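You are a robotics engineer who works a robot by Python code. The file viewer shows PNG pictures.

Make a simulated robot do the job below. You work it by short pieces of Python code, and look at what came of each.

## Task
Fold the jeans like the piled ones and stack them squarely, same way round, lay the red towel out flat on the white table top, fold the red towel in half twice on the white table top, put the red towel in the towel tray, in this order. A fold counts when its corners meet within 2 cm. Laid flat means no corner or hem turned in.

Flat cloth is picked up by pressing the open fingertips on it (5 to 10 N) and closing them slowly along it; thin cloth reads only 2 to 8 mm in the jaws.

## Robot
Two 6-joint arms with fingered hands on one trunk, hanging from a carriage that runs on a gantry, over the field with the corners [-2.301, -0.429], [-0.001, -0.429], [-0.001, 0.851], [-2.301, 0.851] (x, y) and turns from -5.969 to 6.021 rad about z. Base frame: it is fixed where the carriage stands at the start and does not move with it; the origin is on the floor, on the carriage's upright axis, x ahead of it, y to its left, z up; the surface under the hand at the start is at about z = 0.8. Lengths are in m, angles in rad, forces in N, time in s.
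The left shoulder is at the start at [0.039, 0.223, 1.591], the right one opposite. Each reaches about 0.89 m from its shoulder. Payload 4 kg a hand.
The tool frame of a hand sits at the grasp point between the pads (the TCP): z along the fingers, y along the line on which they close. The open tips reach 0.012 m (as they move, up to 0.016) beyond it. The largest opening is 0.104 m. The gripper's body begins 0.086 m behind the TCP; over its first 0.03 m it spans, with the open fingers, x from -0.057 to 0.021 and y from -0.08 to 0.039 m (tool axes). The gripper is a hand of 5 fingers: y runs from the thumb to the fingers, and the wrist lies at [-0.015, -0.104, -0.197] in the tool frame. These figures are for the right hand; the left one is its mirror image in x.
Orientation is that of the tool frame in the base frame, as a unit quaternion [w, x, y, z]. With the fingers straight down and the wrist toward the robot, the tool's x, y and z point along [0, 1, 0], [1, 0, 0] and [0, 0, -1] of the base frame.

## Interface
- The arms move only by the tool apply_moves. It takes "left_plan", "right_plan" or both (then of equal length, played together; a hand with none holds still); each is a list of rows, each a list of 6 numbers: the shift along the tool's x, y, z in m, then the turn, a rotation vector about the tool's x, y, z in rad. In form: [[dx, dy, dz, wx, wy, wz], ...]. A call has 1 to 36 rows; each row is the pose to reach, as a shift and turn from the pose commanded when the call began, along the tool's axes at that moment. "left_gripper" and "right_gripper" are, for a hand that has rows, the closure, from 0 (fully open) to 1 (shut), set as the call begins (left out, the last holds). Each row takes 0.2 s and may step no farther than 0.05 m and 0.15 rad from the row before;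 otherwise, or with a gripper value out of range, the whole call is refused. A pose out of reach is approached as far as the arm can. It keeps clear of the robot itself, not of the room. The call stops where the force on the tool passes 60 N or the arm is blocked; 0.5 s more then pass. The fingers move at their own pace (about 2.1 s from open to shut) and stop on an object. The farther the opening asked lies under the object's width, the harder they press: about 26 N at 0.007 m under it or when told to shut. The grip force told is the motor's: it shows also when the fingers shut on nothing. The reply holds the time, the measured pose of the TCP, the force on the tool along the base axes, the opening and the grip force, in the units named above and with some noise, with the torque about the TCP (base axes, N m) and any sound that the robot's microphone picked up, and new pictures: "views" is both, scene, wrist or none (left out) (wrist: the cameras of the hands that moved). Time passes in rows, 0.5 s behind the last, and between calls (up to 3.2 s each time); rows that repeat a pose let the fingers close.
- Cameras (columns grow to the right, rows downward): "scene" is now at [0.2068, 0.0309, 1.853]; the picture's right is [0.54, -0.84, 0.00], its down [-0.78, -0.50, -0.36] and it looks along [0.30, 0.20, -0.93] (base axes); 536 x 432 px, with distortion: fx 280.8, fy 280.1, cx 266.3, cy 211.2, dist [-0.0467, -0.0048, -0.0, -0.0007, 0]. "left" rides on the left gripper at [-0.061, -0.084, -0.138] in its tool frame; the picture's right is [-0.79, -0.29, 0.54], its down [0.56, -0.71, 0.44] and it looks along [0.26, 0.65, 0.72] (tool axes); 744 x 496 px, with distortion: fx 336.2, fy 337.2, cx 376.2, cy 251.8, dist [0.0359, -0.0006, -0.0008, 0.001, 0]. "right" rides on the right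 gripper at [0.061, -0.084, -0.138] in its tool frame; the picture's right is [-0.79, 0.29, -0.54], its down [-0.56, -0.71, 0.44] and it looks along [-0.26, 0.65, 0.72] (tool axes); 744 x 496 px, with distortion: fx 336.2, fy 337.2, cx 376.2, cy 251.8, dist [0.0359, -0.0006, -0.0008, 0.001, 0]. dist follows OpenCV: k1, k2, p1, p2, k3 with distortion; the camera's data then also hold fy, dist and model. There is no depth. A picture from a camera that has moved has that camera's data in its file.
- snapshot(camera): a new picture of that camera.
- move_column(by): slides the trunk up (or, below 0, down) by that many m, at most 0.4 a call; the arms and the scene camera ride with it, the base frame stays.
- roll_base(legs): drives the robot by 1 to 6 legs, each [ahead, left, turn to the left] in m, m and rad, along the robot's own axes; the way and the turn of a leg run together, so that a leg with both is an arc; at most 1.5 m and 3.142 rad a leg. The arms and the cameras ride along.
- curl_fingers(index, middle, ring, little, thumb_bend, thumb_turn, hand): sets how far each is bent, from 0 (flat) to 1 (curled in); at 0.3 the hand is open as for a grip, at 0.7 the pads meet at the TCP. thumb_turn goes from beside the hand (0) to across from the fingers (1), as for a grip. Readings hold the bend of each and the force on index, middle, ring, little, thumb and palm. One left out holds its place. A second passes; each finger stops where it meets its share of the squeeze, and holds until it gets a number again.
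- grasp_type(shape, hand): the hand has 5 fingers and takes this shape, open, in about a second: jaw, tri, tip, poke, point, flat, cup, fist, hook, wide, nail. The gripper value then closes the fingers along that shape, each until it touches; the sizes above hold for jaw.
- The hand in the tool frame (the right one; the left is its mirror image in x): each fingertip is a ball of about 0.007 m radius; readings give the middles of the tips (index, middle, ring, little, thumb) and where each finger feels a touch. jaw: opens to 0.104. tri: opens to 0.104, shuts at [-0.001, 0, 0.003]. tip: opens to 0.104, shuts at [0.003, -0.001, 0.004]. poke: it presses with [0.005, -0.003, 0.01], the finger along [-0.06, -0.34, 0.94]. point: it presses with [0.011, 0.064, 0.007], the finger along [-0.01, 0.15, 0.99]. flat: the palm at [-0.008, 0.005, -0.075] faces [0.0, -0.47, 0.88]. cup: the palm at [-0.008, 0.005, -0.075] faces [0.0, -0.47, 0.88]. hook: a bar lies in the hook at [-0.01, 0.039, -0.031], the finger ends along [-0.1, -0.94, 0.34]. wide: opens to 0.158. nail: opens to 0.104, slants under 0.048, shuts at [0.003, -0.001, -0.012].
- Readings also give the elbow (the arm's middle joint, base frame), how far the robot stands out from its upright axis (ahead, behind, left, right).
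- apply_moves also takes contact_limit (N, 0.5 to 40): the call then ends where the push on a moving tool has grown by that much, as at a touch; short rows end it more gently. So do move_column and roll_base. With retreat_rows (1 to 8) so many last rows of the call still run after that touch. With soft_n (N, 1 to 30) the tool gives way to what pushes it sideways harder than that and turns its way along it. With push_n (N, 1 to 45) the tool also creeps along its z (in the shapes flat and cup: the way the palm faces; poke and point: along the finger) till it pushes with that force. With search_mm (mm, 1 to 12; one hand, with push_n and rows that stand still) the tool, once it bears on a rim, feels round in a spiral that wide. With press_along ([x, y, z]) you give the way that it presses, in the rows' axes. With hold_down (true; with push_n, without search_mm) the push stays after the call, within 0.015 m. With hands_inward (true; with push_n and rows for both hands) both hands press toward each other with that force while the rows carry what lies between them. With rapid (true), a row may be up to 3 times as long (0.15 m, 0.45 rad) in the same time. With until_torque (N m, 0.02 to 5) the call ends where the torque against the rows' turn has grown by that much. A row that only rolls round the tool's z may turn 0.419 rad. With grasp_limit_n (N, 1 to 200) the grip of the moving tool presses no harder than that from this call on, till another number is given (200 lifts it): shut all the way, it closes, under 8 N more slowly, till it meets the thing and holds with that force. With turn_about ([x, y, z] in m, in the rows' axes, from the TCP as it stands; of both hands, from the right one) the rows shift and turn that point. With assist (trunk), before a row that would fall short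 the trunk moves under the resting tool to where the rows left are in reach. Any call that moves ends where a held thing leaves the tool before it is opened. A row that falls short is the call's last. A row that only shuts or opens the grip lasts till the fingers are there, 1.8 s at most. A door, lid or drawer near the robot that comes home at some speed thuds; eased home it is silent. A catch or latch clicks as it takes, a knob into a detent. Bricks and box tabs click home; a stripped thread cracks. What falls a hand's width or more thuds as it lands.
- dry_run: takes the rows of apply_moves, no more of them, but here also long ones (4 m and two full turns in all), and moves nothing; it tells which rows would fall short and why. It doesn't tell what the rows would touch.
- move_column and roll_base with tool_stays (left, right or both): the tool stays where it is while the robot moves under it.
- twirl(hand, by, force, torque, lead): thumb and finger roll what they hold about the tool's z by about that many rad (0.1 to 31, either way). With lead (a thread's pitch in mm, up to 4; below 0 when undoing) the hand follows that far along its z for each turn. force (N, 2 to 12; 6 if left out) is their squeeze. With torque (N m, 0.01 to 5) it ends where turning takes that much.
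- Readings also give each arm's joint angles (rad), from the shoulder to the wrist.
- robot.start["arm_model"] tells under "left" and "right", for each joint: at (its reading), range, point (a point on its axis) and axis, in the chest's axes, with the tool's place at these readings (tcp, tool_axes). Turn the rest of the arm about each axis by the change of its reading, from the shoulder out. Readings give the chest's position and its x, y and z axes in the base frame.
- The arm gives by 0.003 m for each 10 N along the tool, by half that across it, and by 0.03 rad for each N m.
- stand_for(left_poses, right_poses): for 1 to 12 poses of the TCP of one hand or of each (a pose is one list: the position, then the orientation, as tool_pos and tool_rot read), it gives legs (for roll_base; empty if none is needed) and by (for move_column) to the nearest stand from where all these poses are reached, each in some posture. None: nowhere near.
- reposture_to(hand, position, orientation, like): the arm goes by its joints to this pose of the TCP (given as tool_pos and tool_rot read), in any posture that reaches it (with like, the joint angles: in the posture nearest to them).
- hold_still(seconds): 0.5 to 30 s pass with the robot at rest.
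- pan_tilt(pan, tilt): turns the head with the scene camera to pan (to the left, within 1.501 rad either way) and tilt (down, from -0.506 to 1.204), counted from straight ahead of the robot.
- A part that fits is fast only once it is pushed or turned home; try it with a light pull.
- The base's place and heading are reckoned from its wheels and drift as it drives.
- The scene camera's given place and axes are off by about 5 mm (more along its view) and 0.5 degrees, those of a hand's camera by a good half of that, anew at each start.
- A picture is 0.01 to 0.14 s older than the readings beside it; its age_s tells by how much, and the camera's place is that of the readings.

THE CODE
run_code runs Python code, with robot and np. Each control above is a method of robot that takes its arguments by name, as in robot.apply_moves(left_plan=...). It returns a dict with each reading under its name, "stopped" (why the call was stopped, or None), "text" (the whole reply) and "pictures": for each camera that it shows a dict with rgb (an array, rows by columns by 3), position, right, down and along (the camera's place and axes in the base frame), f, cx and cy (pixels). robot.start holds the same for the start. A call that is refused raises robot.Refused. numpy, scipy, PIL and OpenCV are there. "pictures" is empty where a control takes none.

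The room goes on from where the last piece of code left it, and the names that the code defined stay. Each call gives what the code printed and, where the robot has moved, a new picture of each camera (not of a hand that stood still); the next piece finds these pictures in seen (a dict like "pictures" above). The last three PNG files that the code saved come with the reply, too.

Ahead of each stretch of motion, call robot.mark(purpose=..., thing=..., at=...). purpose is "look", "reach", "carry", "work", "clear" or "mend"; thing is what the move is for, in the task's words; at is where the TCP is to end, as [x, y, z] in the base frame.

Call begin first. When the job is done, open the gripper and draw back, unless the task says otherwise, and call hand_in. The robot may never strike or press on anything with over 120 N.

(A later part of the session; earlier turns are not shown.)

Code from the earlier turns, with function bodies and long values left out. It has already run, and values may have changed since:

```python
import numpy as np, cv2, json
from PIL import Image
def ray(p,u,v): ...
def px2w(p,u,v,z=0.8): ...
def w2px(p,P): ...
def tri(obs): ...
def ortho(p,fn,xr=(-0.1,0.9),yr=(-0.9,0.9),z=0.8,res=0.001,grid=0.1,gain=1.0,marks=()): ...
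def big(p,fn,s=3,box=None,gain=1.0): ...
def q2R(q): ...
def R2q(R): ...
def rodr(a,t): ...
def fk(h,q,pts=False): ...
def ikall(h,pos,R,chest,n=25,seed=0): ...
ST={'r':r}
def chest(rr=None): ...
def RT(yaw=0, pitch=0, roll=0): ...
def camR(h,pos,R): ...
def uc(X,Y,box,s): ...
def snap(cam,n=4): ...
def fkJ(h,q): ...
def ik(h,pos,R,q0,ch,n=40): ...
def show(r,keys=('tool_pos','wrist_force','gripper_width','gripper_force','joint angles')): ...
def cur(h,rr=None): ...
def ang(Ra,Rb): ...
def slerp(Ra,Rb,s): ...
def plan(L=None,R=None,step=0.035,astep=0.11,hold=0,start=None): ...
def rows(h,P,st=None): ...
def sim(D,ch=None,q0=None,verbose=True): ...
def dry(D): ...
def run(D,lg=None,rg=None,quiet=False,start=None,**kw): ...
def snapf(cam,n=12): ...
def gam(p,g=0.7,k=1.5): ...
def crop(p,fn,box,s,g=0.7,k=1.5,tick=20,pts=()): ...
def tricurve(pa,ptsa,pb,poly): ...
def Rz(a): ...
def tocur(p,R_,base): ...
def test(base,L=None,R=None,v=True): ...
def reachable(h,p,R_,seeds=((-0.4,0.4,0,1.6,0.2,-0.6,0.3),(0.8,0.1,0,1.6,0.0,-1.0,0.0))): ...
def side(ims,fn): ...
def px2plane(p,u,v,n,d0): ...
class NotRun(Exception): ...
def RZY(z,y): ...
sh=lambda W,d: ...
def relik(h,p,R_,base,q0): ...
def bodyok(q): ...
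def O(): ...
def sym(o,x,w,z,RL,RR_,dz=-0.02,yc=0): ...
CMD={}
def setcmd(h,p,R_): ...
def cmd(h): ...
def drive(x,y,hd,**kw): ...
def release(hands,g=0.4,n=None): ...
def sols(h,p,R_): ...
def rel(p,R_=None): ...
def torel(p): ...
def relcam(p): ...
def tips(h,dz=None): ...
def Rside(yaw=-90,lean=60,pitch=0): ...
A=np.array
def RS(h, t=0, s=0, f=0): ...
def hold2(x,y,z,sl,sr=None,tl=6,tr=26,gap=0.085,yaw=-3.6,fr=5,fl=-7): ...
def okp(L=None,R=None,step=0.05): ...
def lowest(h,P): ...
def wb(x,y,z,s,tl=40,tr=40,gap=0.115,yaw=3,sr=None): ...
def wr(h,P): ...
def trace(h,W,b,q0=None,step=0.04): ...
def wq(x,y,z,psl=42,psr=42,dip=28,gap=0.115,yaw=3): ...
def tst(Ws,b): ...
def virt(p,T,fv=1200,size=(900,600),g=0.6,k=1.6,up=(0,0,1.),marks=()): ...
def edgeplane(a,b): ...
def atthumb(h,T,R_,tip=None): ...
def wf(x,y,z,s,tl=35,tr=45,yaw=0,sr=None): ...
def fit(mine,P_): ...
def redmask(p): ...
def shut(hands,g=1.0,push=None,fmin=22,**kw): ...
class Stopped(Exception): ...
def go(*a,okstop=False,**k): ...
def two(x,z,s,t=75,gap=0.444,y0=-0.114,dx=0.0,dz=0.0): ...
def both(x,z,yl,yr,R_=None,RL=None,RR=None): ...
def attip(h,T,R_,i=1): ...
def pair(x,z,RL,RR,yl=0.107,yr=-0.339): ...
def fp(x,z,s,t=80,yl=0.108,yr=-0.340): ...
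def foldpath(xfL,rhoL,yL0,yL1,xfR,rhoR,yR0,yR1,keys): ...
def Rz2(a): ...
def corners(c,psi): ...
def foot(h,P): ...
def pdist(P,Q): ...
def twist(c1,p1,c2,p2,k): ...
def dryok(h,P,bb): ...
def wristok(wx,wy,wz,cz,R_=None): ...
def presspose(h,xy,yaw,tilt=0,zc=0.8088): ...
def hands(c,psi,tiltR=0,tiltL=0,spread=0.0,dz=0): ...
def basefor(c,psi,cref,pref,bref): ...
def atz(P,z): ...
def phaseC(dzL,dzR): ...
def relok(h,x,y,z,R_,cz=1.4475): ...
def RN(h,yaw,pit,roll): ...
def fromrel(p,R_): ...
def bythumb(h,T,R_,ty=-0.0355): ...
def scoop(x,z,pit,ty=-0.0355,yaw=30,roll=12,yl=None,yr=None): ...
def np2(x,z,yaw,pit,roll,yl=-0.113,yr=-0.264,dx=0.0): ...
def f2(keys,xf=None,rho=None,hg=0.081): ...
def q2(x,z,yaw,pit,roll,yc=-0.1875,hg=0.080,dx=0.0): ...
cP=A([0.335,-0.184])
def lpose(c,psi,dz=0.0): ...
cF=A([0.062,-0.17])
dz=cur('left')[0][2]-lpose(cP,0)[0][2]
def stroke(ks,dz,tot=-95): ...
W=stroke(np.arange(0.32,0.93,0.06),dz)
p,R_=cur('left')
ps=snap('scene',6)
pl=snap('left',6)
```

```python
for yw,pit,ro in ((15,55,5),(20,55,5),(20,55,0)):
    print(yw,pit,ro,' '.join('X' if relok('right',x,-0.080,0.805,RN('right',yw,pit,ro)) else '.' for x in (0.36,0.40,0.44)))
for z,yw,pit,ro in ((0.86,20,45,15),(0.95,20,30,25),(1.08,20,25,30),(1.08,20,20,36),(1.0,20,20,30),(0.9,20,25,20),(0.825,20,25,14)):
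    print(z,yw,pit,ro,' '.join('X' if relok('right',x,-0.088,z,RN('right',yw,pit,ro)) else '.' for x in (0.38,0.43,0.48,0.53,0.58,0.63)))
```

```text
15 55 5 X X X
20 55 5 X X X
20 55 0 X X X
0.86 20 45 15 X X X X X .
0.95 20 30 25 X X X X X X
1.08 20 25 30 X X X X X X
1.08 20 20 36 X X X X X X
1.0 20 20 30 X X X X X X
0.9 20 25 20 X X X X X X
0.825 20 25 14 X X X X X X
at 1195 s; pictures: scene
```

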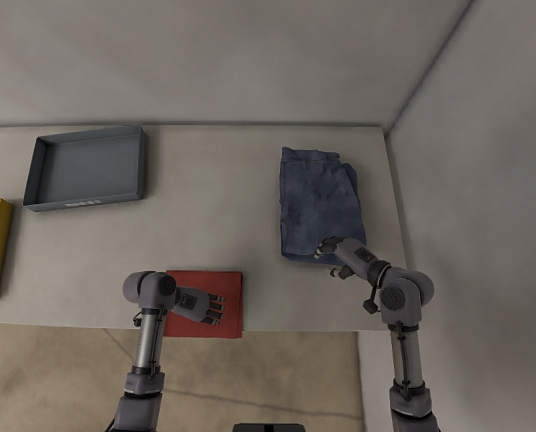

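```python
robot.mark(purpose='reach',thing='red towel (folded packet)',at=[-0.028,-0.097,0.812])
r=drive(-0.44,-0.183,0.0); CMD.clear(); show(r)
YL,YR=-0.095,-0.271
w=scoop(-0.095,0.80,50,yaw=16,roll=4)
pL,RL_=cur('left'); pR,RR_=cur('right')
L=[(A([-0.15,-0.03,0.86]),RT(-55,22,-2)),w[0]]; R=[(A([-0.085,-0.30,0.90]),RN('right',23,32,13)),w[1]]
print(okp(L,R))
r=go(L,R,step=0.035,astep=0.14,lg=0.5,rg=0.5)
ps=snap('scene',6); pl=snap('left',6); pr=snap('right',6)
side([Image.fromarray(gam(pl,0.7,1.3)['rgb']),Image.fromarray(gam(pr,0.7,1.3)['rgb'])],'h.png')
ortho(gam(ps,0.6,1.5),'o.png',(-0.15,0.25),(-0.42,0.05),0.806,0.0005,0.025)
```

```text
t 1197.3 stopped None base [-0.4427, -0.1838, 0.003] chest z 1.4485
  left [[-0.2154, 0.0078, 0.8437], [-0.1, -0.1, -0.3], 0.0984, 0.0, [-0.298, 0.063, 0.0, 1.854, 0.696, -1.744, -1.834]]
  right [[-0.0882, -0.3356, 0.981], [-0.8, 0.7, -0.1], 0.0339, 0.0, [-0.365, 0.155, 0.0, 2.182, 0.864, -1.121, -0.426]]
  > stops so far: 1, the hardest at 94 N
every row is in reach
t 1201.1 stopped None base [-0.4432, -0.1835, 0.003] chest z 1.4485
  left [[-0.0742, -0.1, 0.8293], [0.1, -0.6, -0.5], 0.0518, 0.0, [-0.318, 0.005, 0.0, 1.237, 2.588, -0.682, -2.658]]
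  right [[-0.0734, -0.2662, 0.8289], [-0.3, 0.2, -0.5], 0.0511, 0.0, [-0.323, -0.005, 0.0, 1.241, 2.595, -0.672, -2.679]]
  > left joints allow a turn about the tool's z of: [2.094, -0.175]
  > right joints allow a turn about the tool's z of: [0.175, -2.094]
  > stops so far: 1, the hardest at 94 N
at 1201 s; pictures: scene, right, left, h.png, o.png
```

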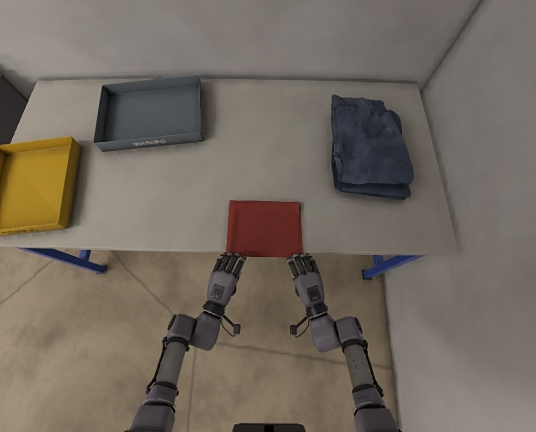

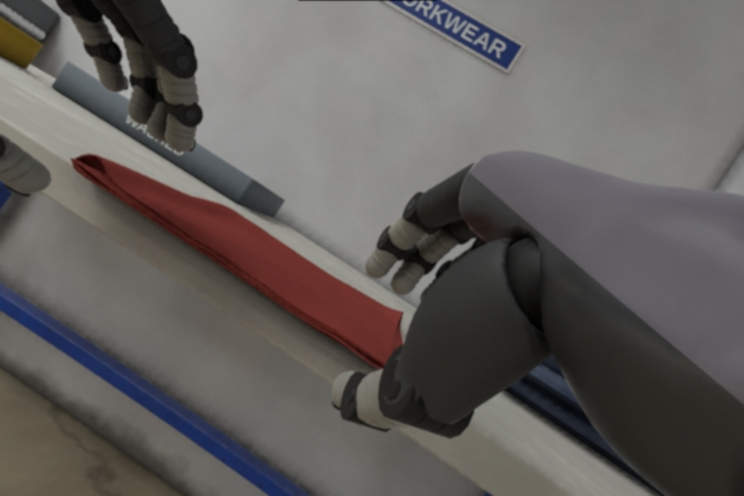

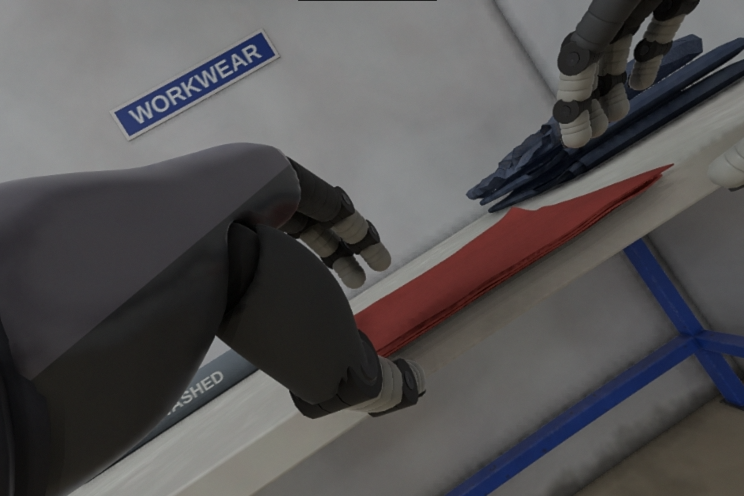

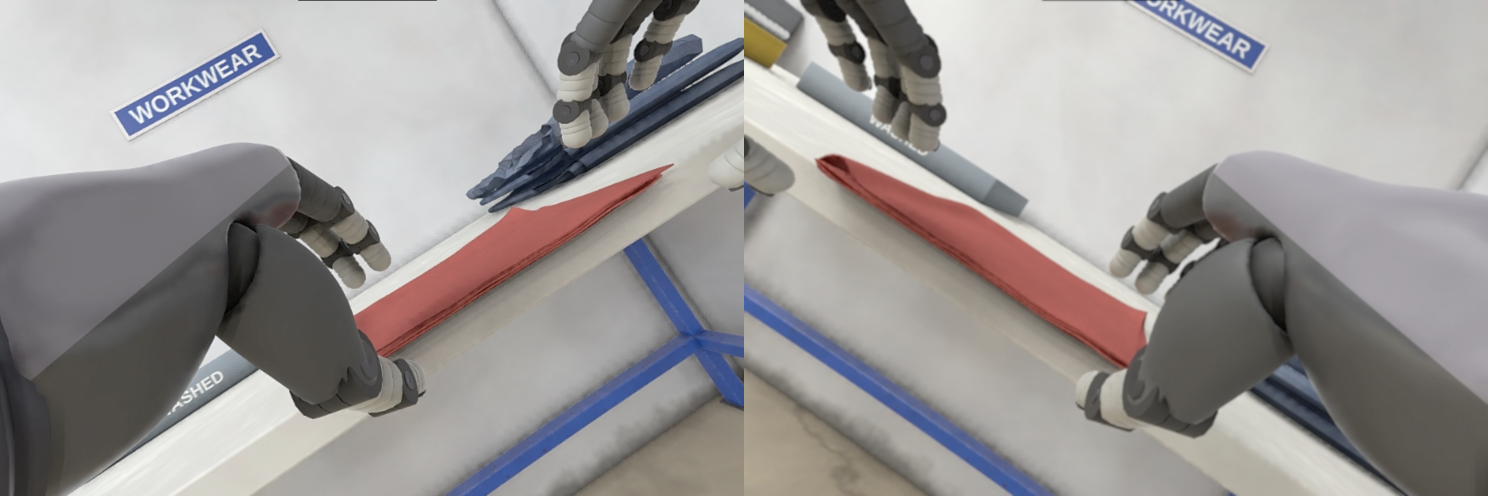

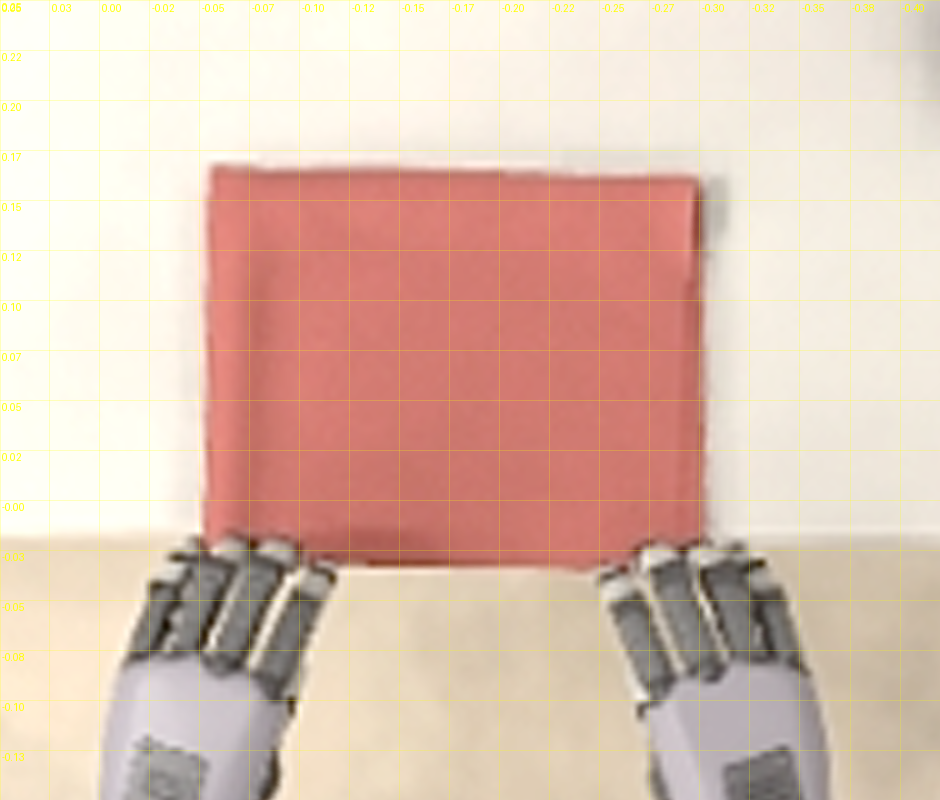

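```python
pl=snap('left',10); pr=snap('right',10)
side([crop(pl,None,(540,140,700,260),5,g=0.6,k=1.4),crop(pr,None,(55,135,215,255),5,g=0.6,k=1.4)],'a.png')
side([crop(pl,None,(340,270,500,390),5,g=0.6,k=1.4),crop(pr,None,(260,280,420,400),5,g=0.6,k=1.4)],'b.png')
side([ortho(gam(pl,0.8,1.3),None,(-0.08,0.06),(-0.34,-0.02),0.801,0.0005,0.02),ortho(gam(pr,0.8,1.3),None,(-0.08,0.06),(-0.34,-0.02),0.801,0.0005,0.02)],'c.png')
print(pl['position'],pr['position'])
```

```text
[-0.245 -0.104  0.856] [-0.244 -0.262  0.855]
at 1201 s; pictures: a.png, b.png, c.png
```

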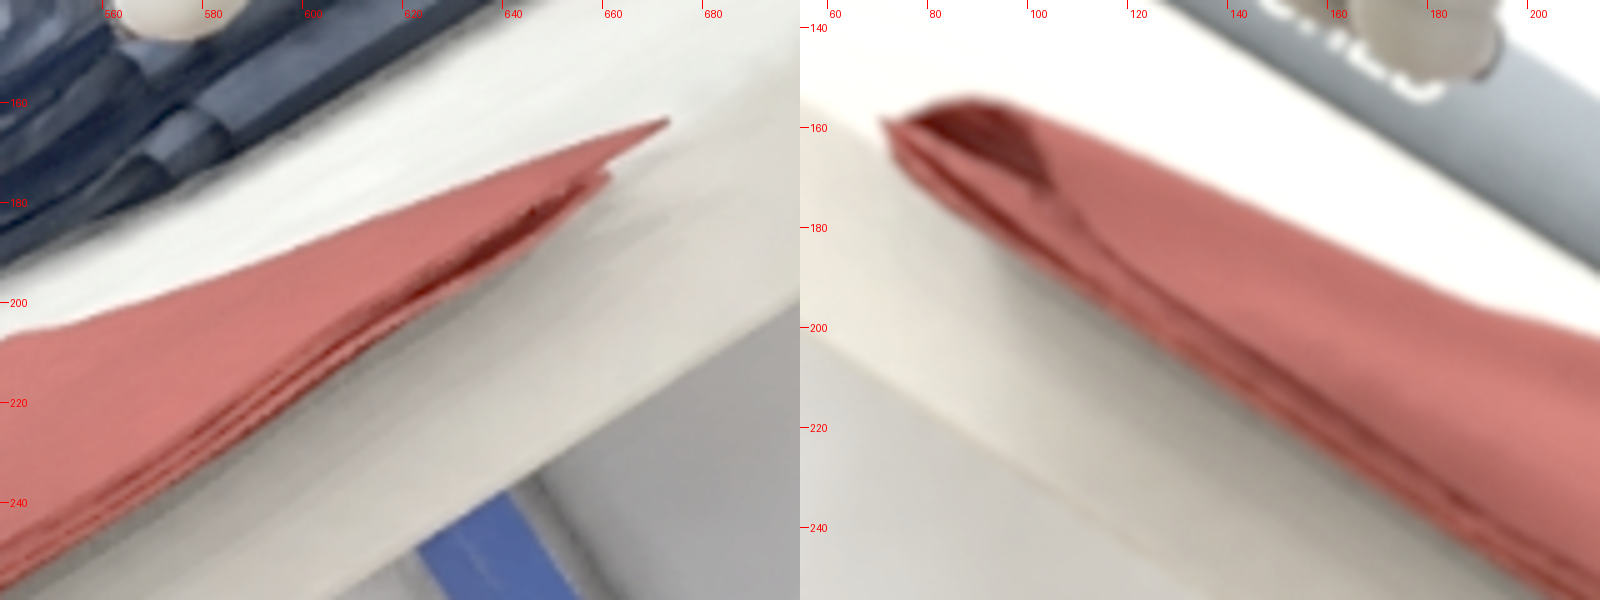

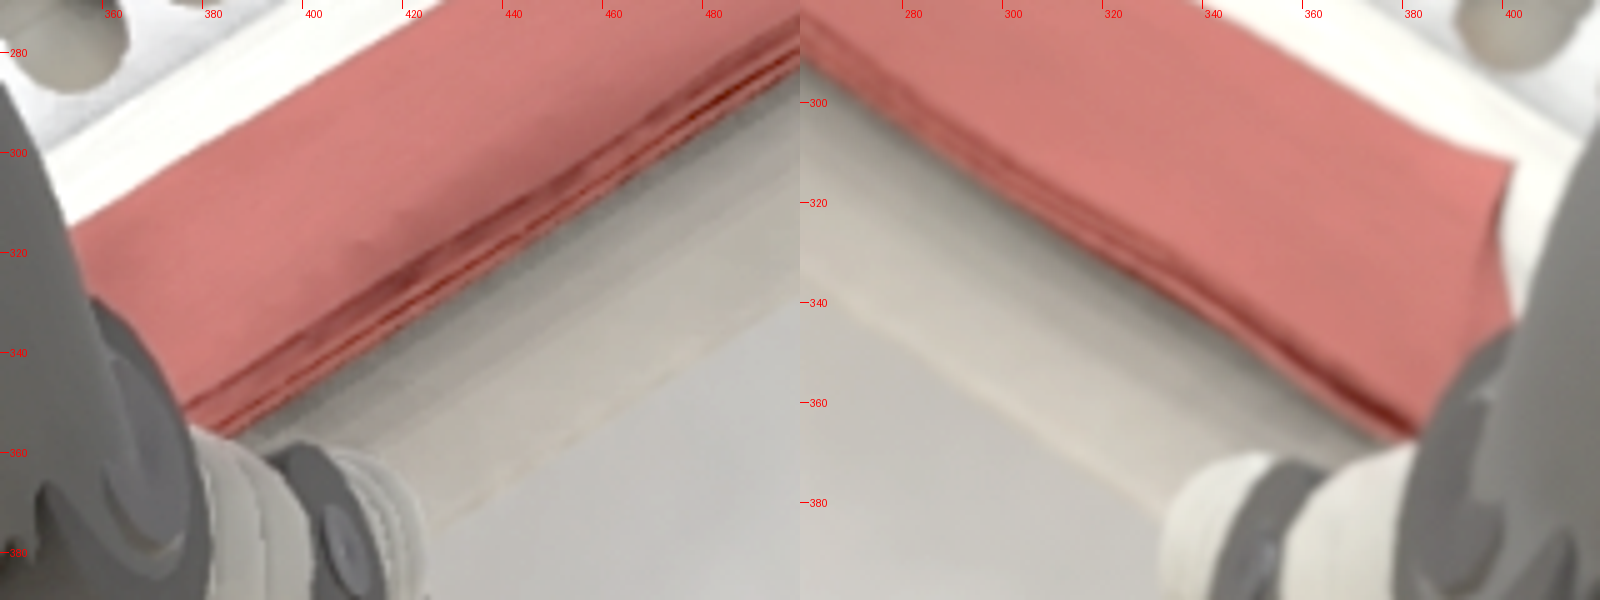

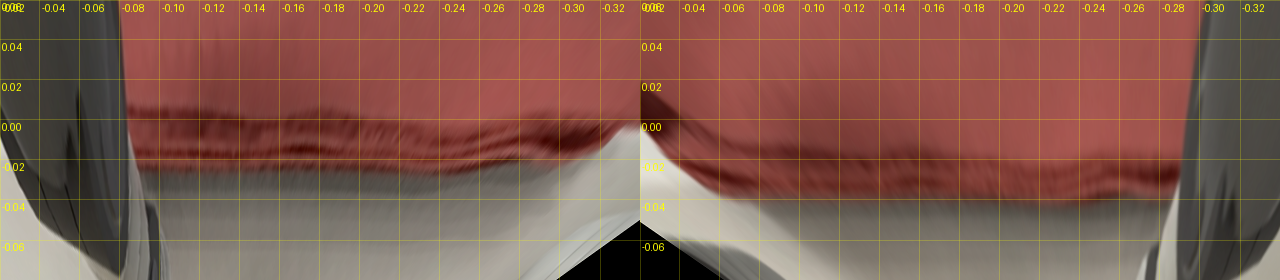

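```python
Wp=[scoop(-0.065,0.783,55,yaw=16,roll=4),scoop(-0.0325,0.783,55,yaw=16,roll=4),scoop(-0.032,0.793,55,yaw=16,roll=4)]
CL=[scoop(-0.032+0.001*k/7,0.793+0.011*k/7,55,ty=-0.0355+0.0285*k/7,yaw=16,roll=4) for k in range(1,8)]
print(okp([w[0] for w in Wp+CL],[w[1] for w in Wp+CL]))
r=go([w[0] for w in Wp],[w[1] for w in Wp],step=0.012,hold=1)
pl=snap('left',6); pr=snap('right',6)
side([crop(pl,None,(330,60,744,440),1.9,g=0.6,k=1.4),crop(pr,None,(0,60,414,440),1.9,g=0.6,k=1.4)],'h.png')
print(np.round(tips('left'),3)); print(np.round(tips('right'),3))
```

```text
every row is in reach
t 1203.0 stopped None base [-0.4431, -0.1835, 0.003] chest z 1.4485
  left [[-0.0144, -0.0991, 0.8228], [0.1, -1.1, -0.1], 0.0518, 0.0, [-0.096, 0.012, 0.0, 0.922, 2.683, -0.841, -2.758]]
  right [[-0.0139, -0.2671, 0.8233], [0.2, 0.7, -0.3], 0.0511, 0.1, [-0.099, 0.003, 0.0, 0.922, 2.693, -0.838, -2.777]]
  > left joints allow a turn about the tool's z of: [2.269, -0.175]
  > right joints allow a turn about the tool's z of: [0.175, -2.269]
  > stops so far: 1, the hardest at 94 N
[[ 0.004 -0.112  0.847]
 [ 0.01  -0.096  0.847]
 [ 0.014 -0.077  0.848]
 [ 0.01  -0.054  0.855]
 [-0.031 -0.094  0.793]]
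[[ 0.004 -0.254  0.849]
 [ 0.01  -0.27   0.847]
 [ 0.014 -0.289  0.849]
 [ 0.012 -0.312  0.855]
 [-0.03  -0.271  0.793]]
at 1203 s; pictures: scene, right, left, h.png
```

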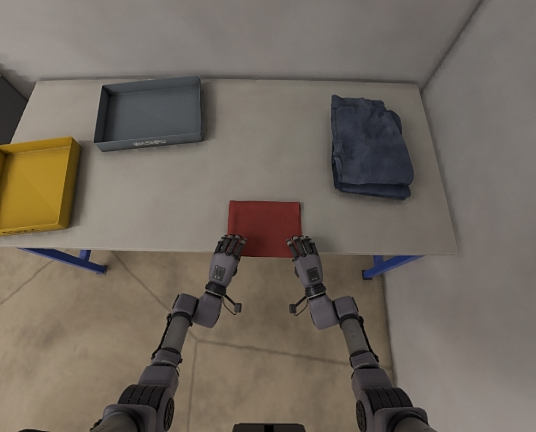

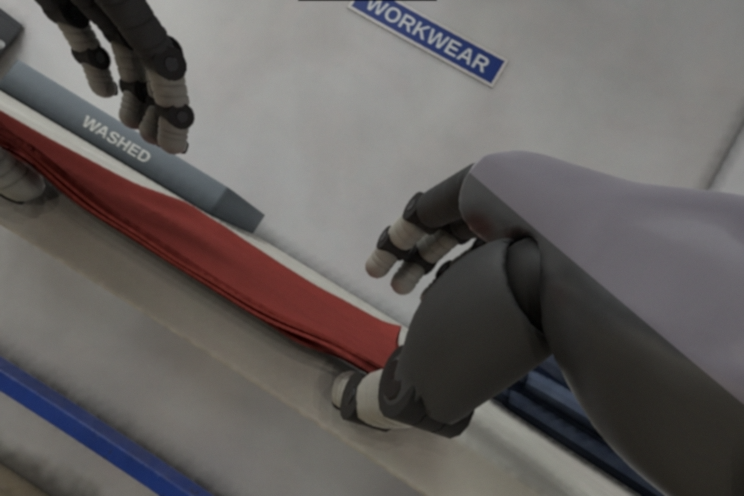

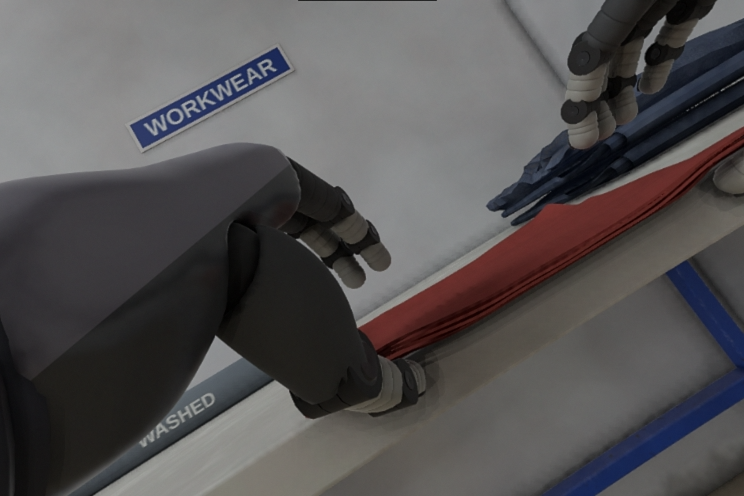

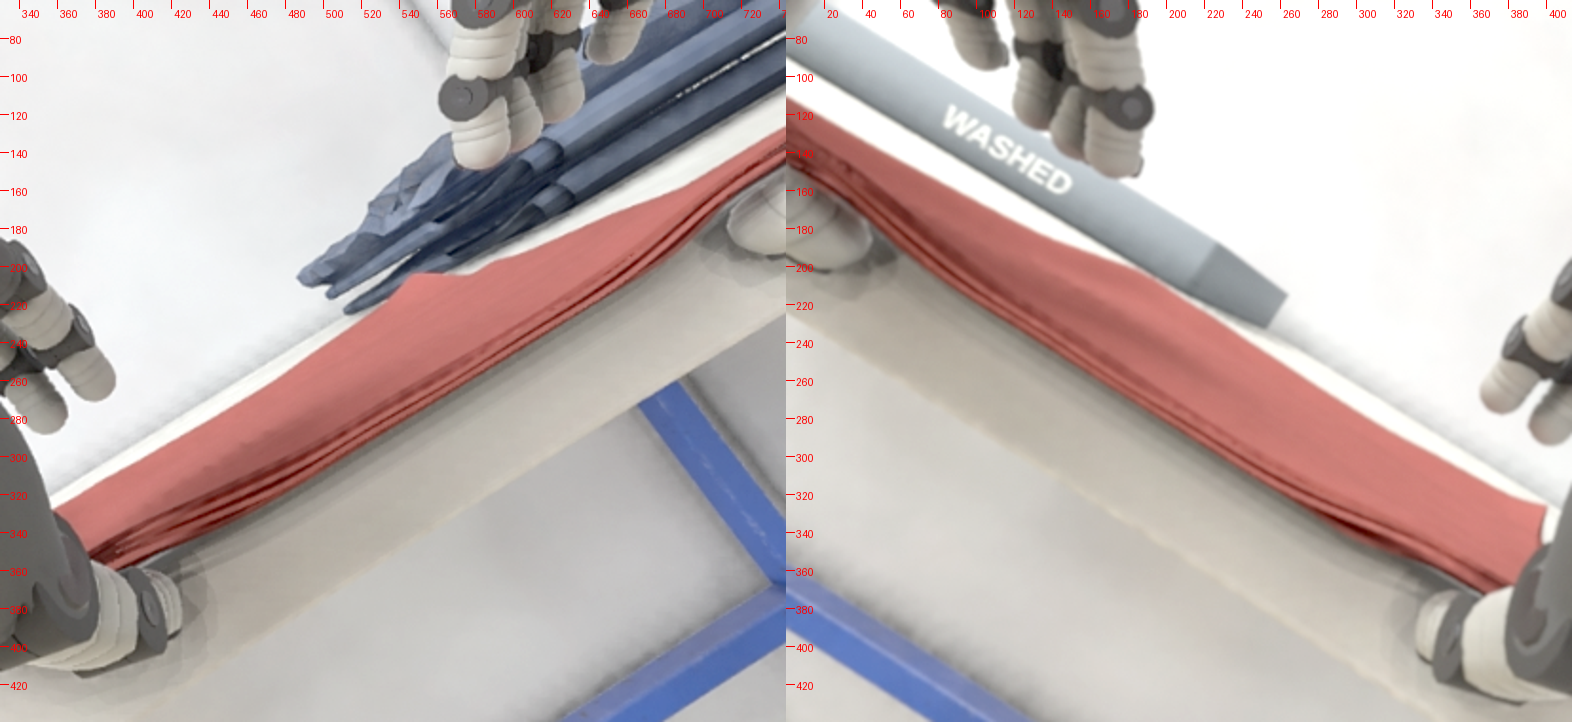

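```python
w=scoop(-0.0305,0.8045,55,ty=-0.007,yaw=16,roll=4)
a={}
for h,P in zip(('left','right'),w):
    p,R_=cmd(h); d=R_.T@(P[0]-p)
    a[h+'_plan']=[[float(v) for v in d*f]+[0.,0.,0.] for f in [0,0.06,0.16,0.26,0.36,0.46,0.56,0.66,0.76,0.86,0.95,1,1]]; a[h+'_gripper']=1.0
r=robot.apply_moves(**a,grasp_limit_n=15); ST['r']=r; CMD.clear(); show(r)
for i in range(3):
    if min(ST['r']['left_gripper_force'],ST['r']['right_gripper_force'])<14: ST['r']=robot.hold_still(seconds=0.6)
show(ST['r'])
pl=snap('left',6); pr=snap('right',6)
side([crop(pl,None,(330,60,744,440),1.9,g=0.6,k=1.4),crop(pr,None,(0,60,414,440),1.9,g=0.6,k=1.4)],'h.png')
print(np.round(tips('left'),3)); print(np.round(tips('right'),3))
```

```text
t 1209.3 stopped None base [-0.4432, -0.1835, 0.003] chest z 1.4486
  left [[-0.0264, -0.0961, 0.8145], [0.4, -2.4, 5.4], 0.0002, 15.0, [-0.084, 0.019, 0.0, 0.841, 2.712, -0.915, -2.793]]
  right [[-0.0268, -0.2708, 0.8146], [1.3, 2.6, 5.6], 0.0, 15.1, [-0.093, 0.01, 0.0, 0.85, 2.723, -0.906, -2.81]]
  > left joints allow a turn about the tool's z of: [2.094, -0.175]
  > right joints allow a turn about the tool's z of: [0.175, -2.269]
  > stops so far: 1, the hardest at 94 N
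t 1209.3 stopped None base [-0.4432, -0.1835, 0.003] chest z 1.4486
  left [[-0.0264, -0.0961, 0.8145], [0.4, -2.4, 5.4], 0.0002, 15.0, [-0.084, 0.019, 0.0, 0.841, 2.712, -0.915, -2.793]]
  right [[-0.0268, -0.2708, 0.8146], [1.3, 2.6, 5.6], 0.0, 15.1, [-0.093, 0.01, 0.0, 0.85, 2.723, -0.906, -2.81]]
  > left joints allow a turn about the tool's z of: [2.094, -0.175]
  > right joints allow a turn about the tool's z of: [0.175, -2.269]
  > stops so far: 1, the hardest at 94 N
[[-0.026 -0.102  0.813]
 [-0.02  -0.088  0.812]
 [-0.017 -0.072  0.813]
 [-0.02  -0.052  0.821]
 [-0.034 -0.095  0.798]]
[[-0.025 -0.266  0.813]
 [-0.02  -0.279  0.812]
 [-0.017 -0.295  0.813]
 [-0.021 -0.314  0.821]
 [-0.034 -0.272  0.799]]
at 1209 s; pictures: scene, right, left, h.png
```

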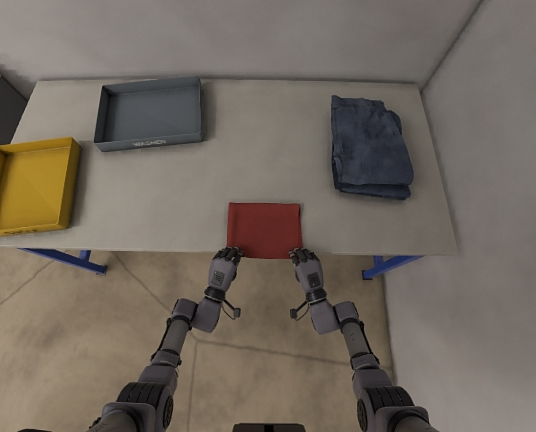

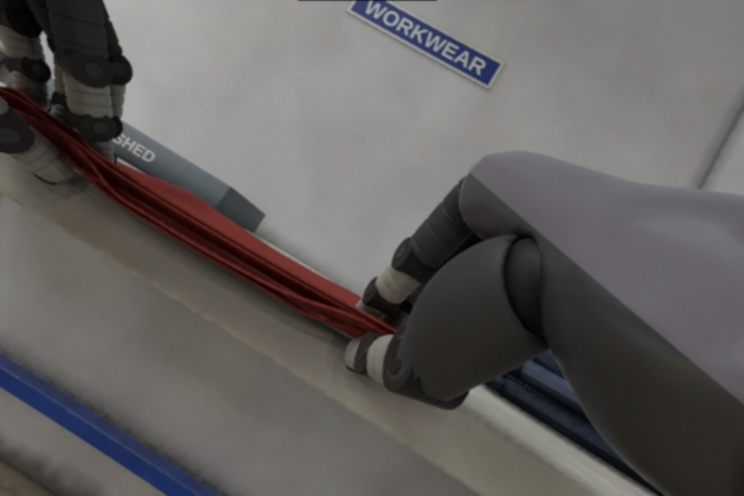

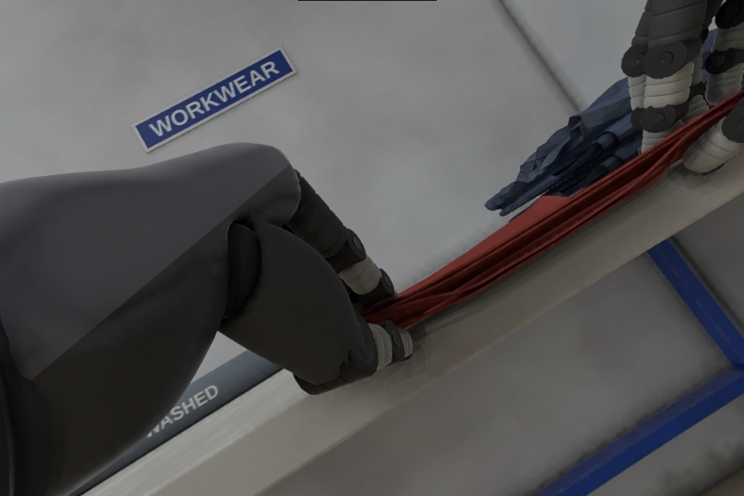

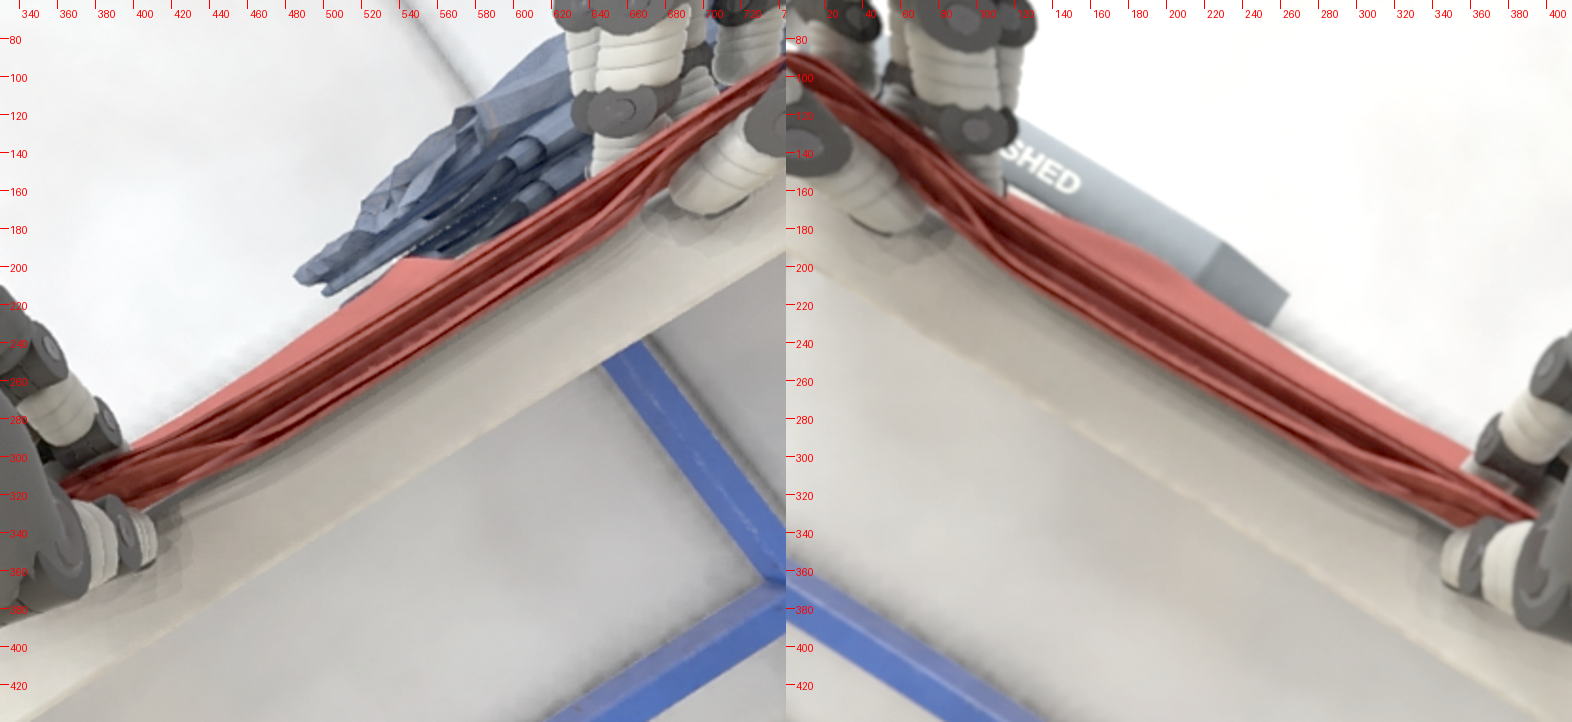

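```python
robot.mark(purpose='carry',thing='red towel',at=[0.14,0.76,0.825])
def c2(x,z,yaw,pit,roll,yc=-0.1835,hg=0.0875): return np2(x,z,yaw,pit,roll,yl=yc+hg,yr=yc-hg)
Wp=[c2(-0.026,0.826,16,55,4),c2(-0.018,0.855,17,48,9)]
r=go([w[0] for w in Wp],[w[1] for w in Wp],step=0.008,astep=0.06,hold=2)
pl=snap('left',6); pr=snap('right',6)
side([Image.fromarray(gam(pl,0.6,1.4)['rgb']),Image.fromarray(gam(pr,0.6,1.4)['rgb'])],'h.png')
print(np.round(tips('left'),3)); print(np.round(tips('right'),3))
```

```text
t 1211.2 stopped None base [-0.4432, -0.1835, 0.003] chest z 1.4485
  left [[-0.0201, -0.0964, 0.8513], [0.0, -4.2, -0.3], 0.0002, 15.5, [-0.241, 0.021, 0.0, 1.382, 2.21, -0.543, -2.192]]
  right [[-0.0201, -0.2705, 0.8511], [0.5, 4.9, -1.0], 0.0, 15.3, [-0.248, 0.009, 0.0, 1.389, 2.215, -0.524, -2.206]]
  > left joints allow a turn about the tool's z of: [2.269, -0.524]
  > right joints allow a turn about the tool's z of: [0.524, -2.269]
  > stops so far: 1, the hardest at 94 N
[[-0.021 -0.102  0.85 ]
 [-0.013 -0.089  0.847]
 [-0.009 -0.072  0.847]
 [-0.009 -0.053  0.855]
 [-0.029 -0.094  0.837]]
[[-0.019 -0.265  0.85 ]
 [-0.014 -0.278  0.847]
 [-0.009 -0.294  0.848]
 [-0.01  -0.313  0.855]
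 [-0.029 -0.272  0.837]]
at 1211 s; pictures: scene, right, left, h.png
```

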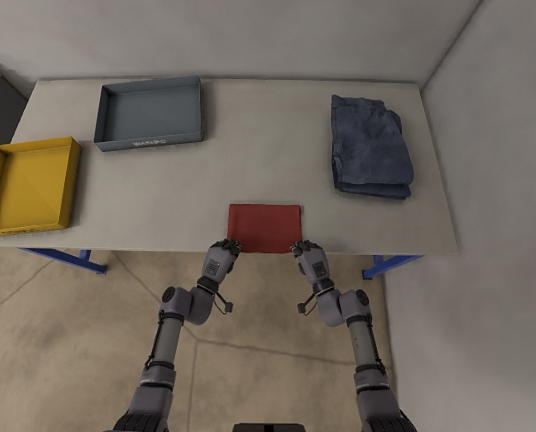

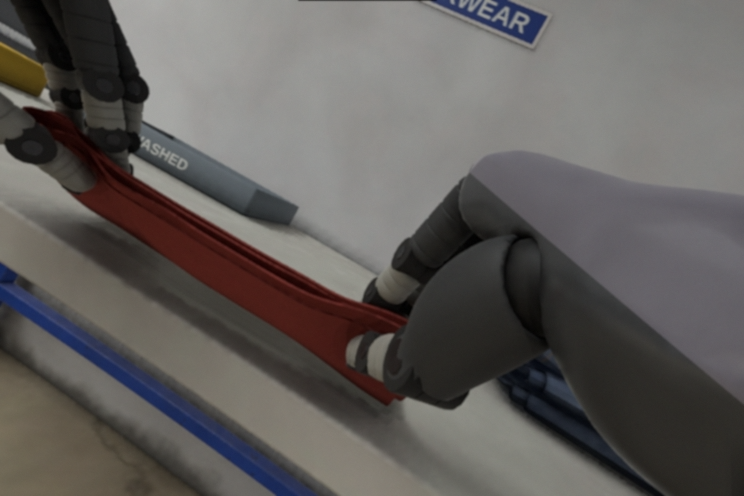

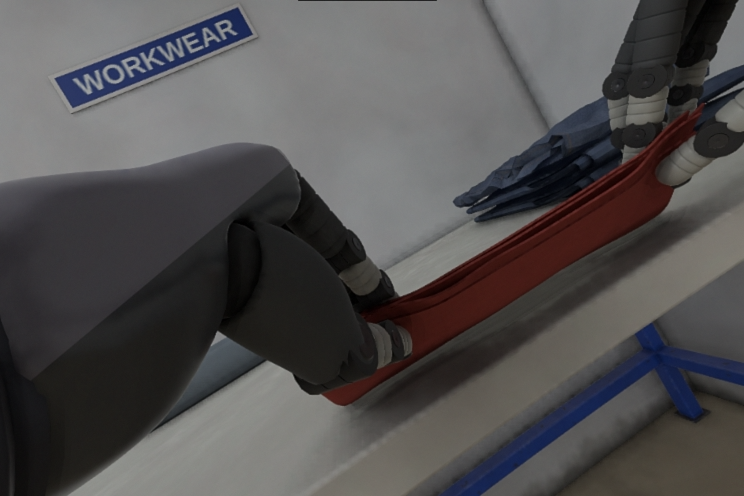

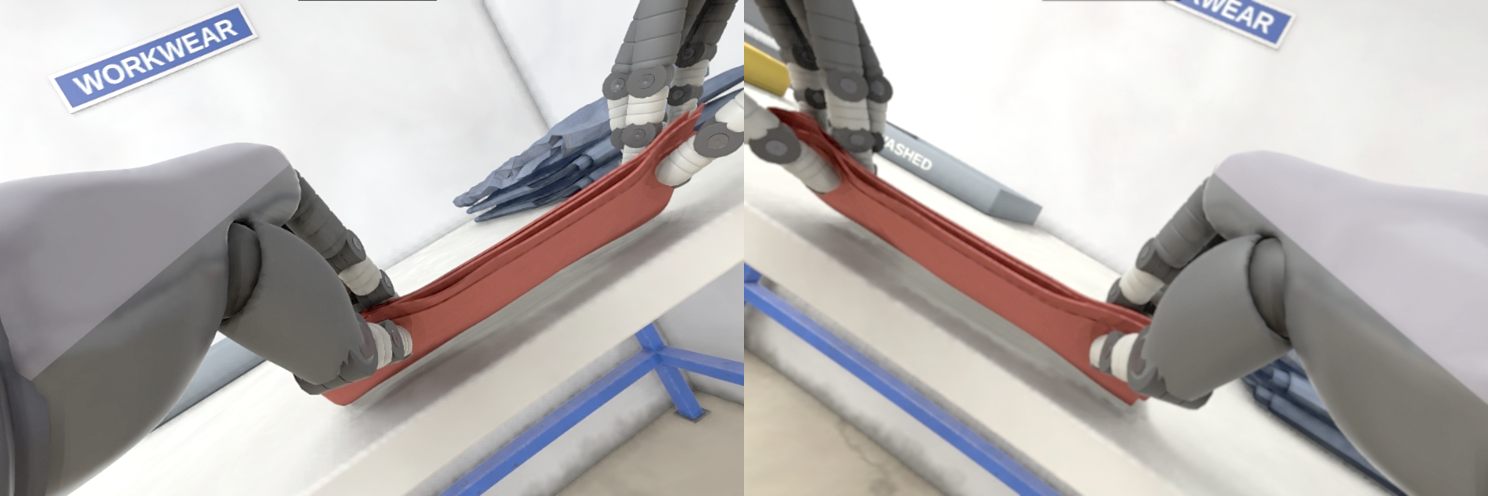

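```python
Wp=[c2(-0.008,0.90,18,40,17,hg=0.0862),c2(0.005,0.96,19,32,24,hg=0.0858),c2(0.012,1.03,20,26,29,hg=0.0858),c2(0.015,1.095,20,22,33,hg=0.0858)]
print(okp([w[0] for w in Wp],[w[1] for w in Wp]))
r=go([w[0] for w in Wp],[w[1] for w in Wp],step=0.02,astep=0.06)
r=robot.pan_tilt(pan=0.9,tilt=0.95); ST['r']=r
ps=snap('scene',6); pl=snap('left',4); pr=snap('right',4)
crop(ps,'s.png',(0,0,536,432),2,g=0.7,k=1.3,tick=40)
side([Image.fromarray(gam(pl,0.7,1.3)['rgb']),Image.fromarray(gam(pr,0.7,1.3)['rgb'])],'h.png')
ortho(gam(ps,0.6,1.4),'o.png',(-0.2,0.8),(0.2,1.4),0.803,0.001,0.1)
```

```text
every row is in reach
t 1214.6 stopped None base [-0.4432, -0.1836, 0.003] chest z 1.4485
  left [[0.0146, -0.0992, 1.0922], [-0.4, -2.5, -0.6], 0.0002, 15.4, [-0.051, -0.066, 0.0, 2.173, 0.761, -1.288, -0.182]]
  right [[0.0136, -0.2691, 1.0917], [-0.5, 2.6, 0.0], 0.0, 15.4, [-0.059, -0.094, 0.0, 2.183, 0.723, -1.29, -0.178]]
  > left joints allow a turn about the tool's z of: [1.745, -0.175]
  > right joints allow a turn about the tool's z of: [0.175, -1.745]
  > stops so far: 1, the hardest at 94 N
at 1216 s; pictures: scene, right, left, s.png, h.png, o.png
```

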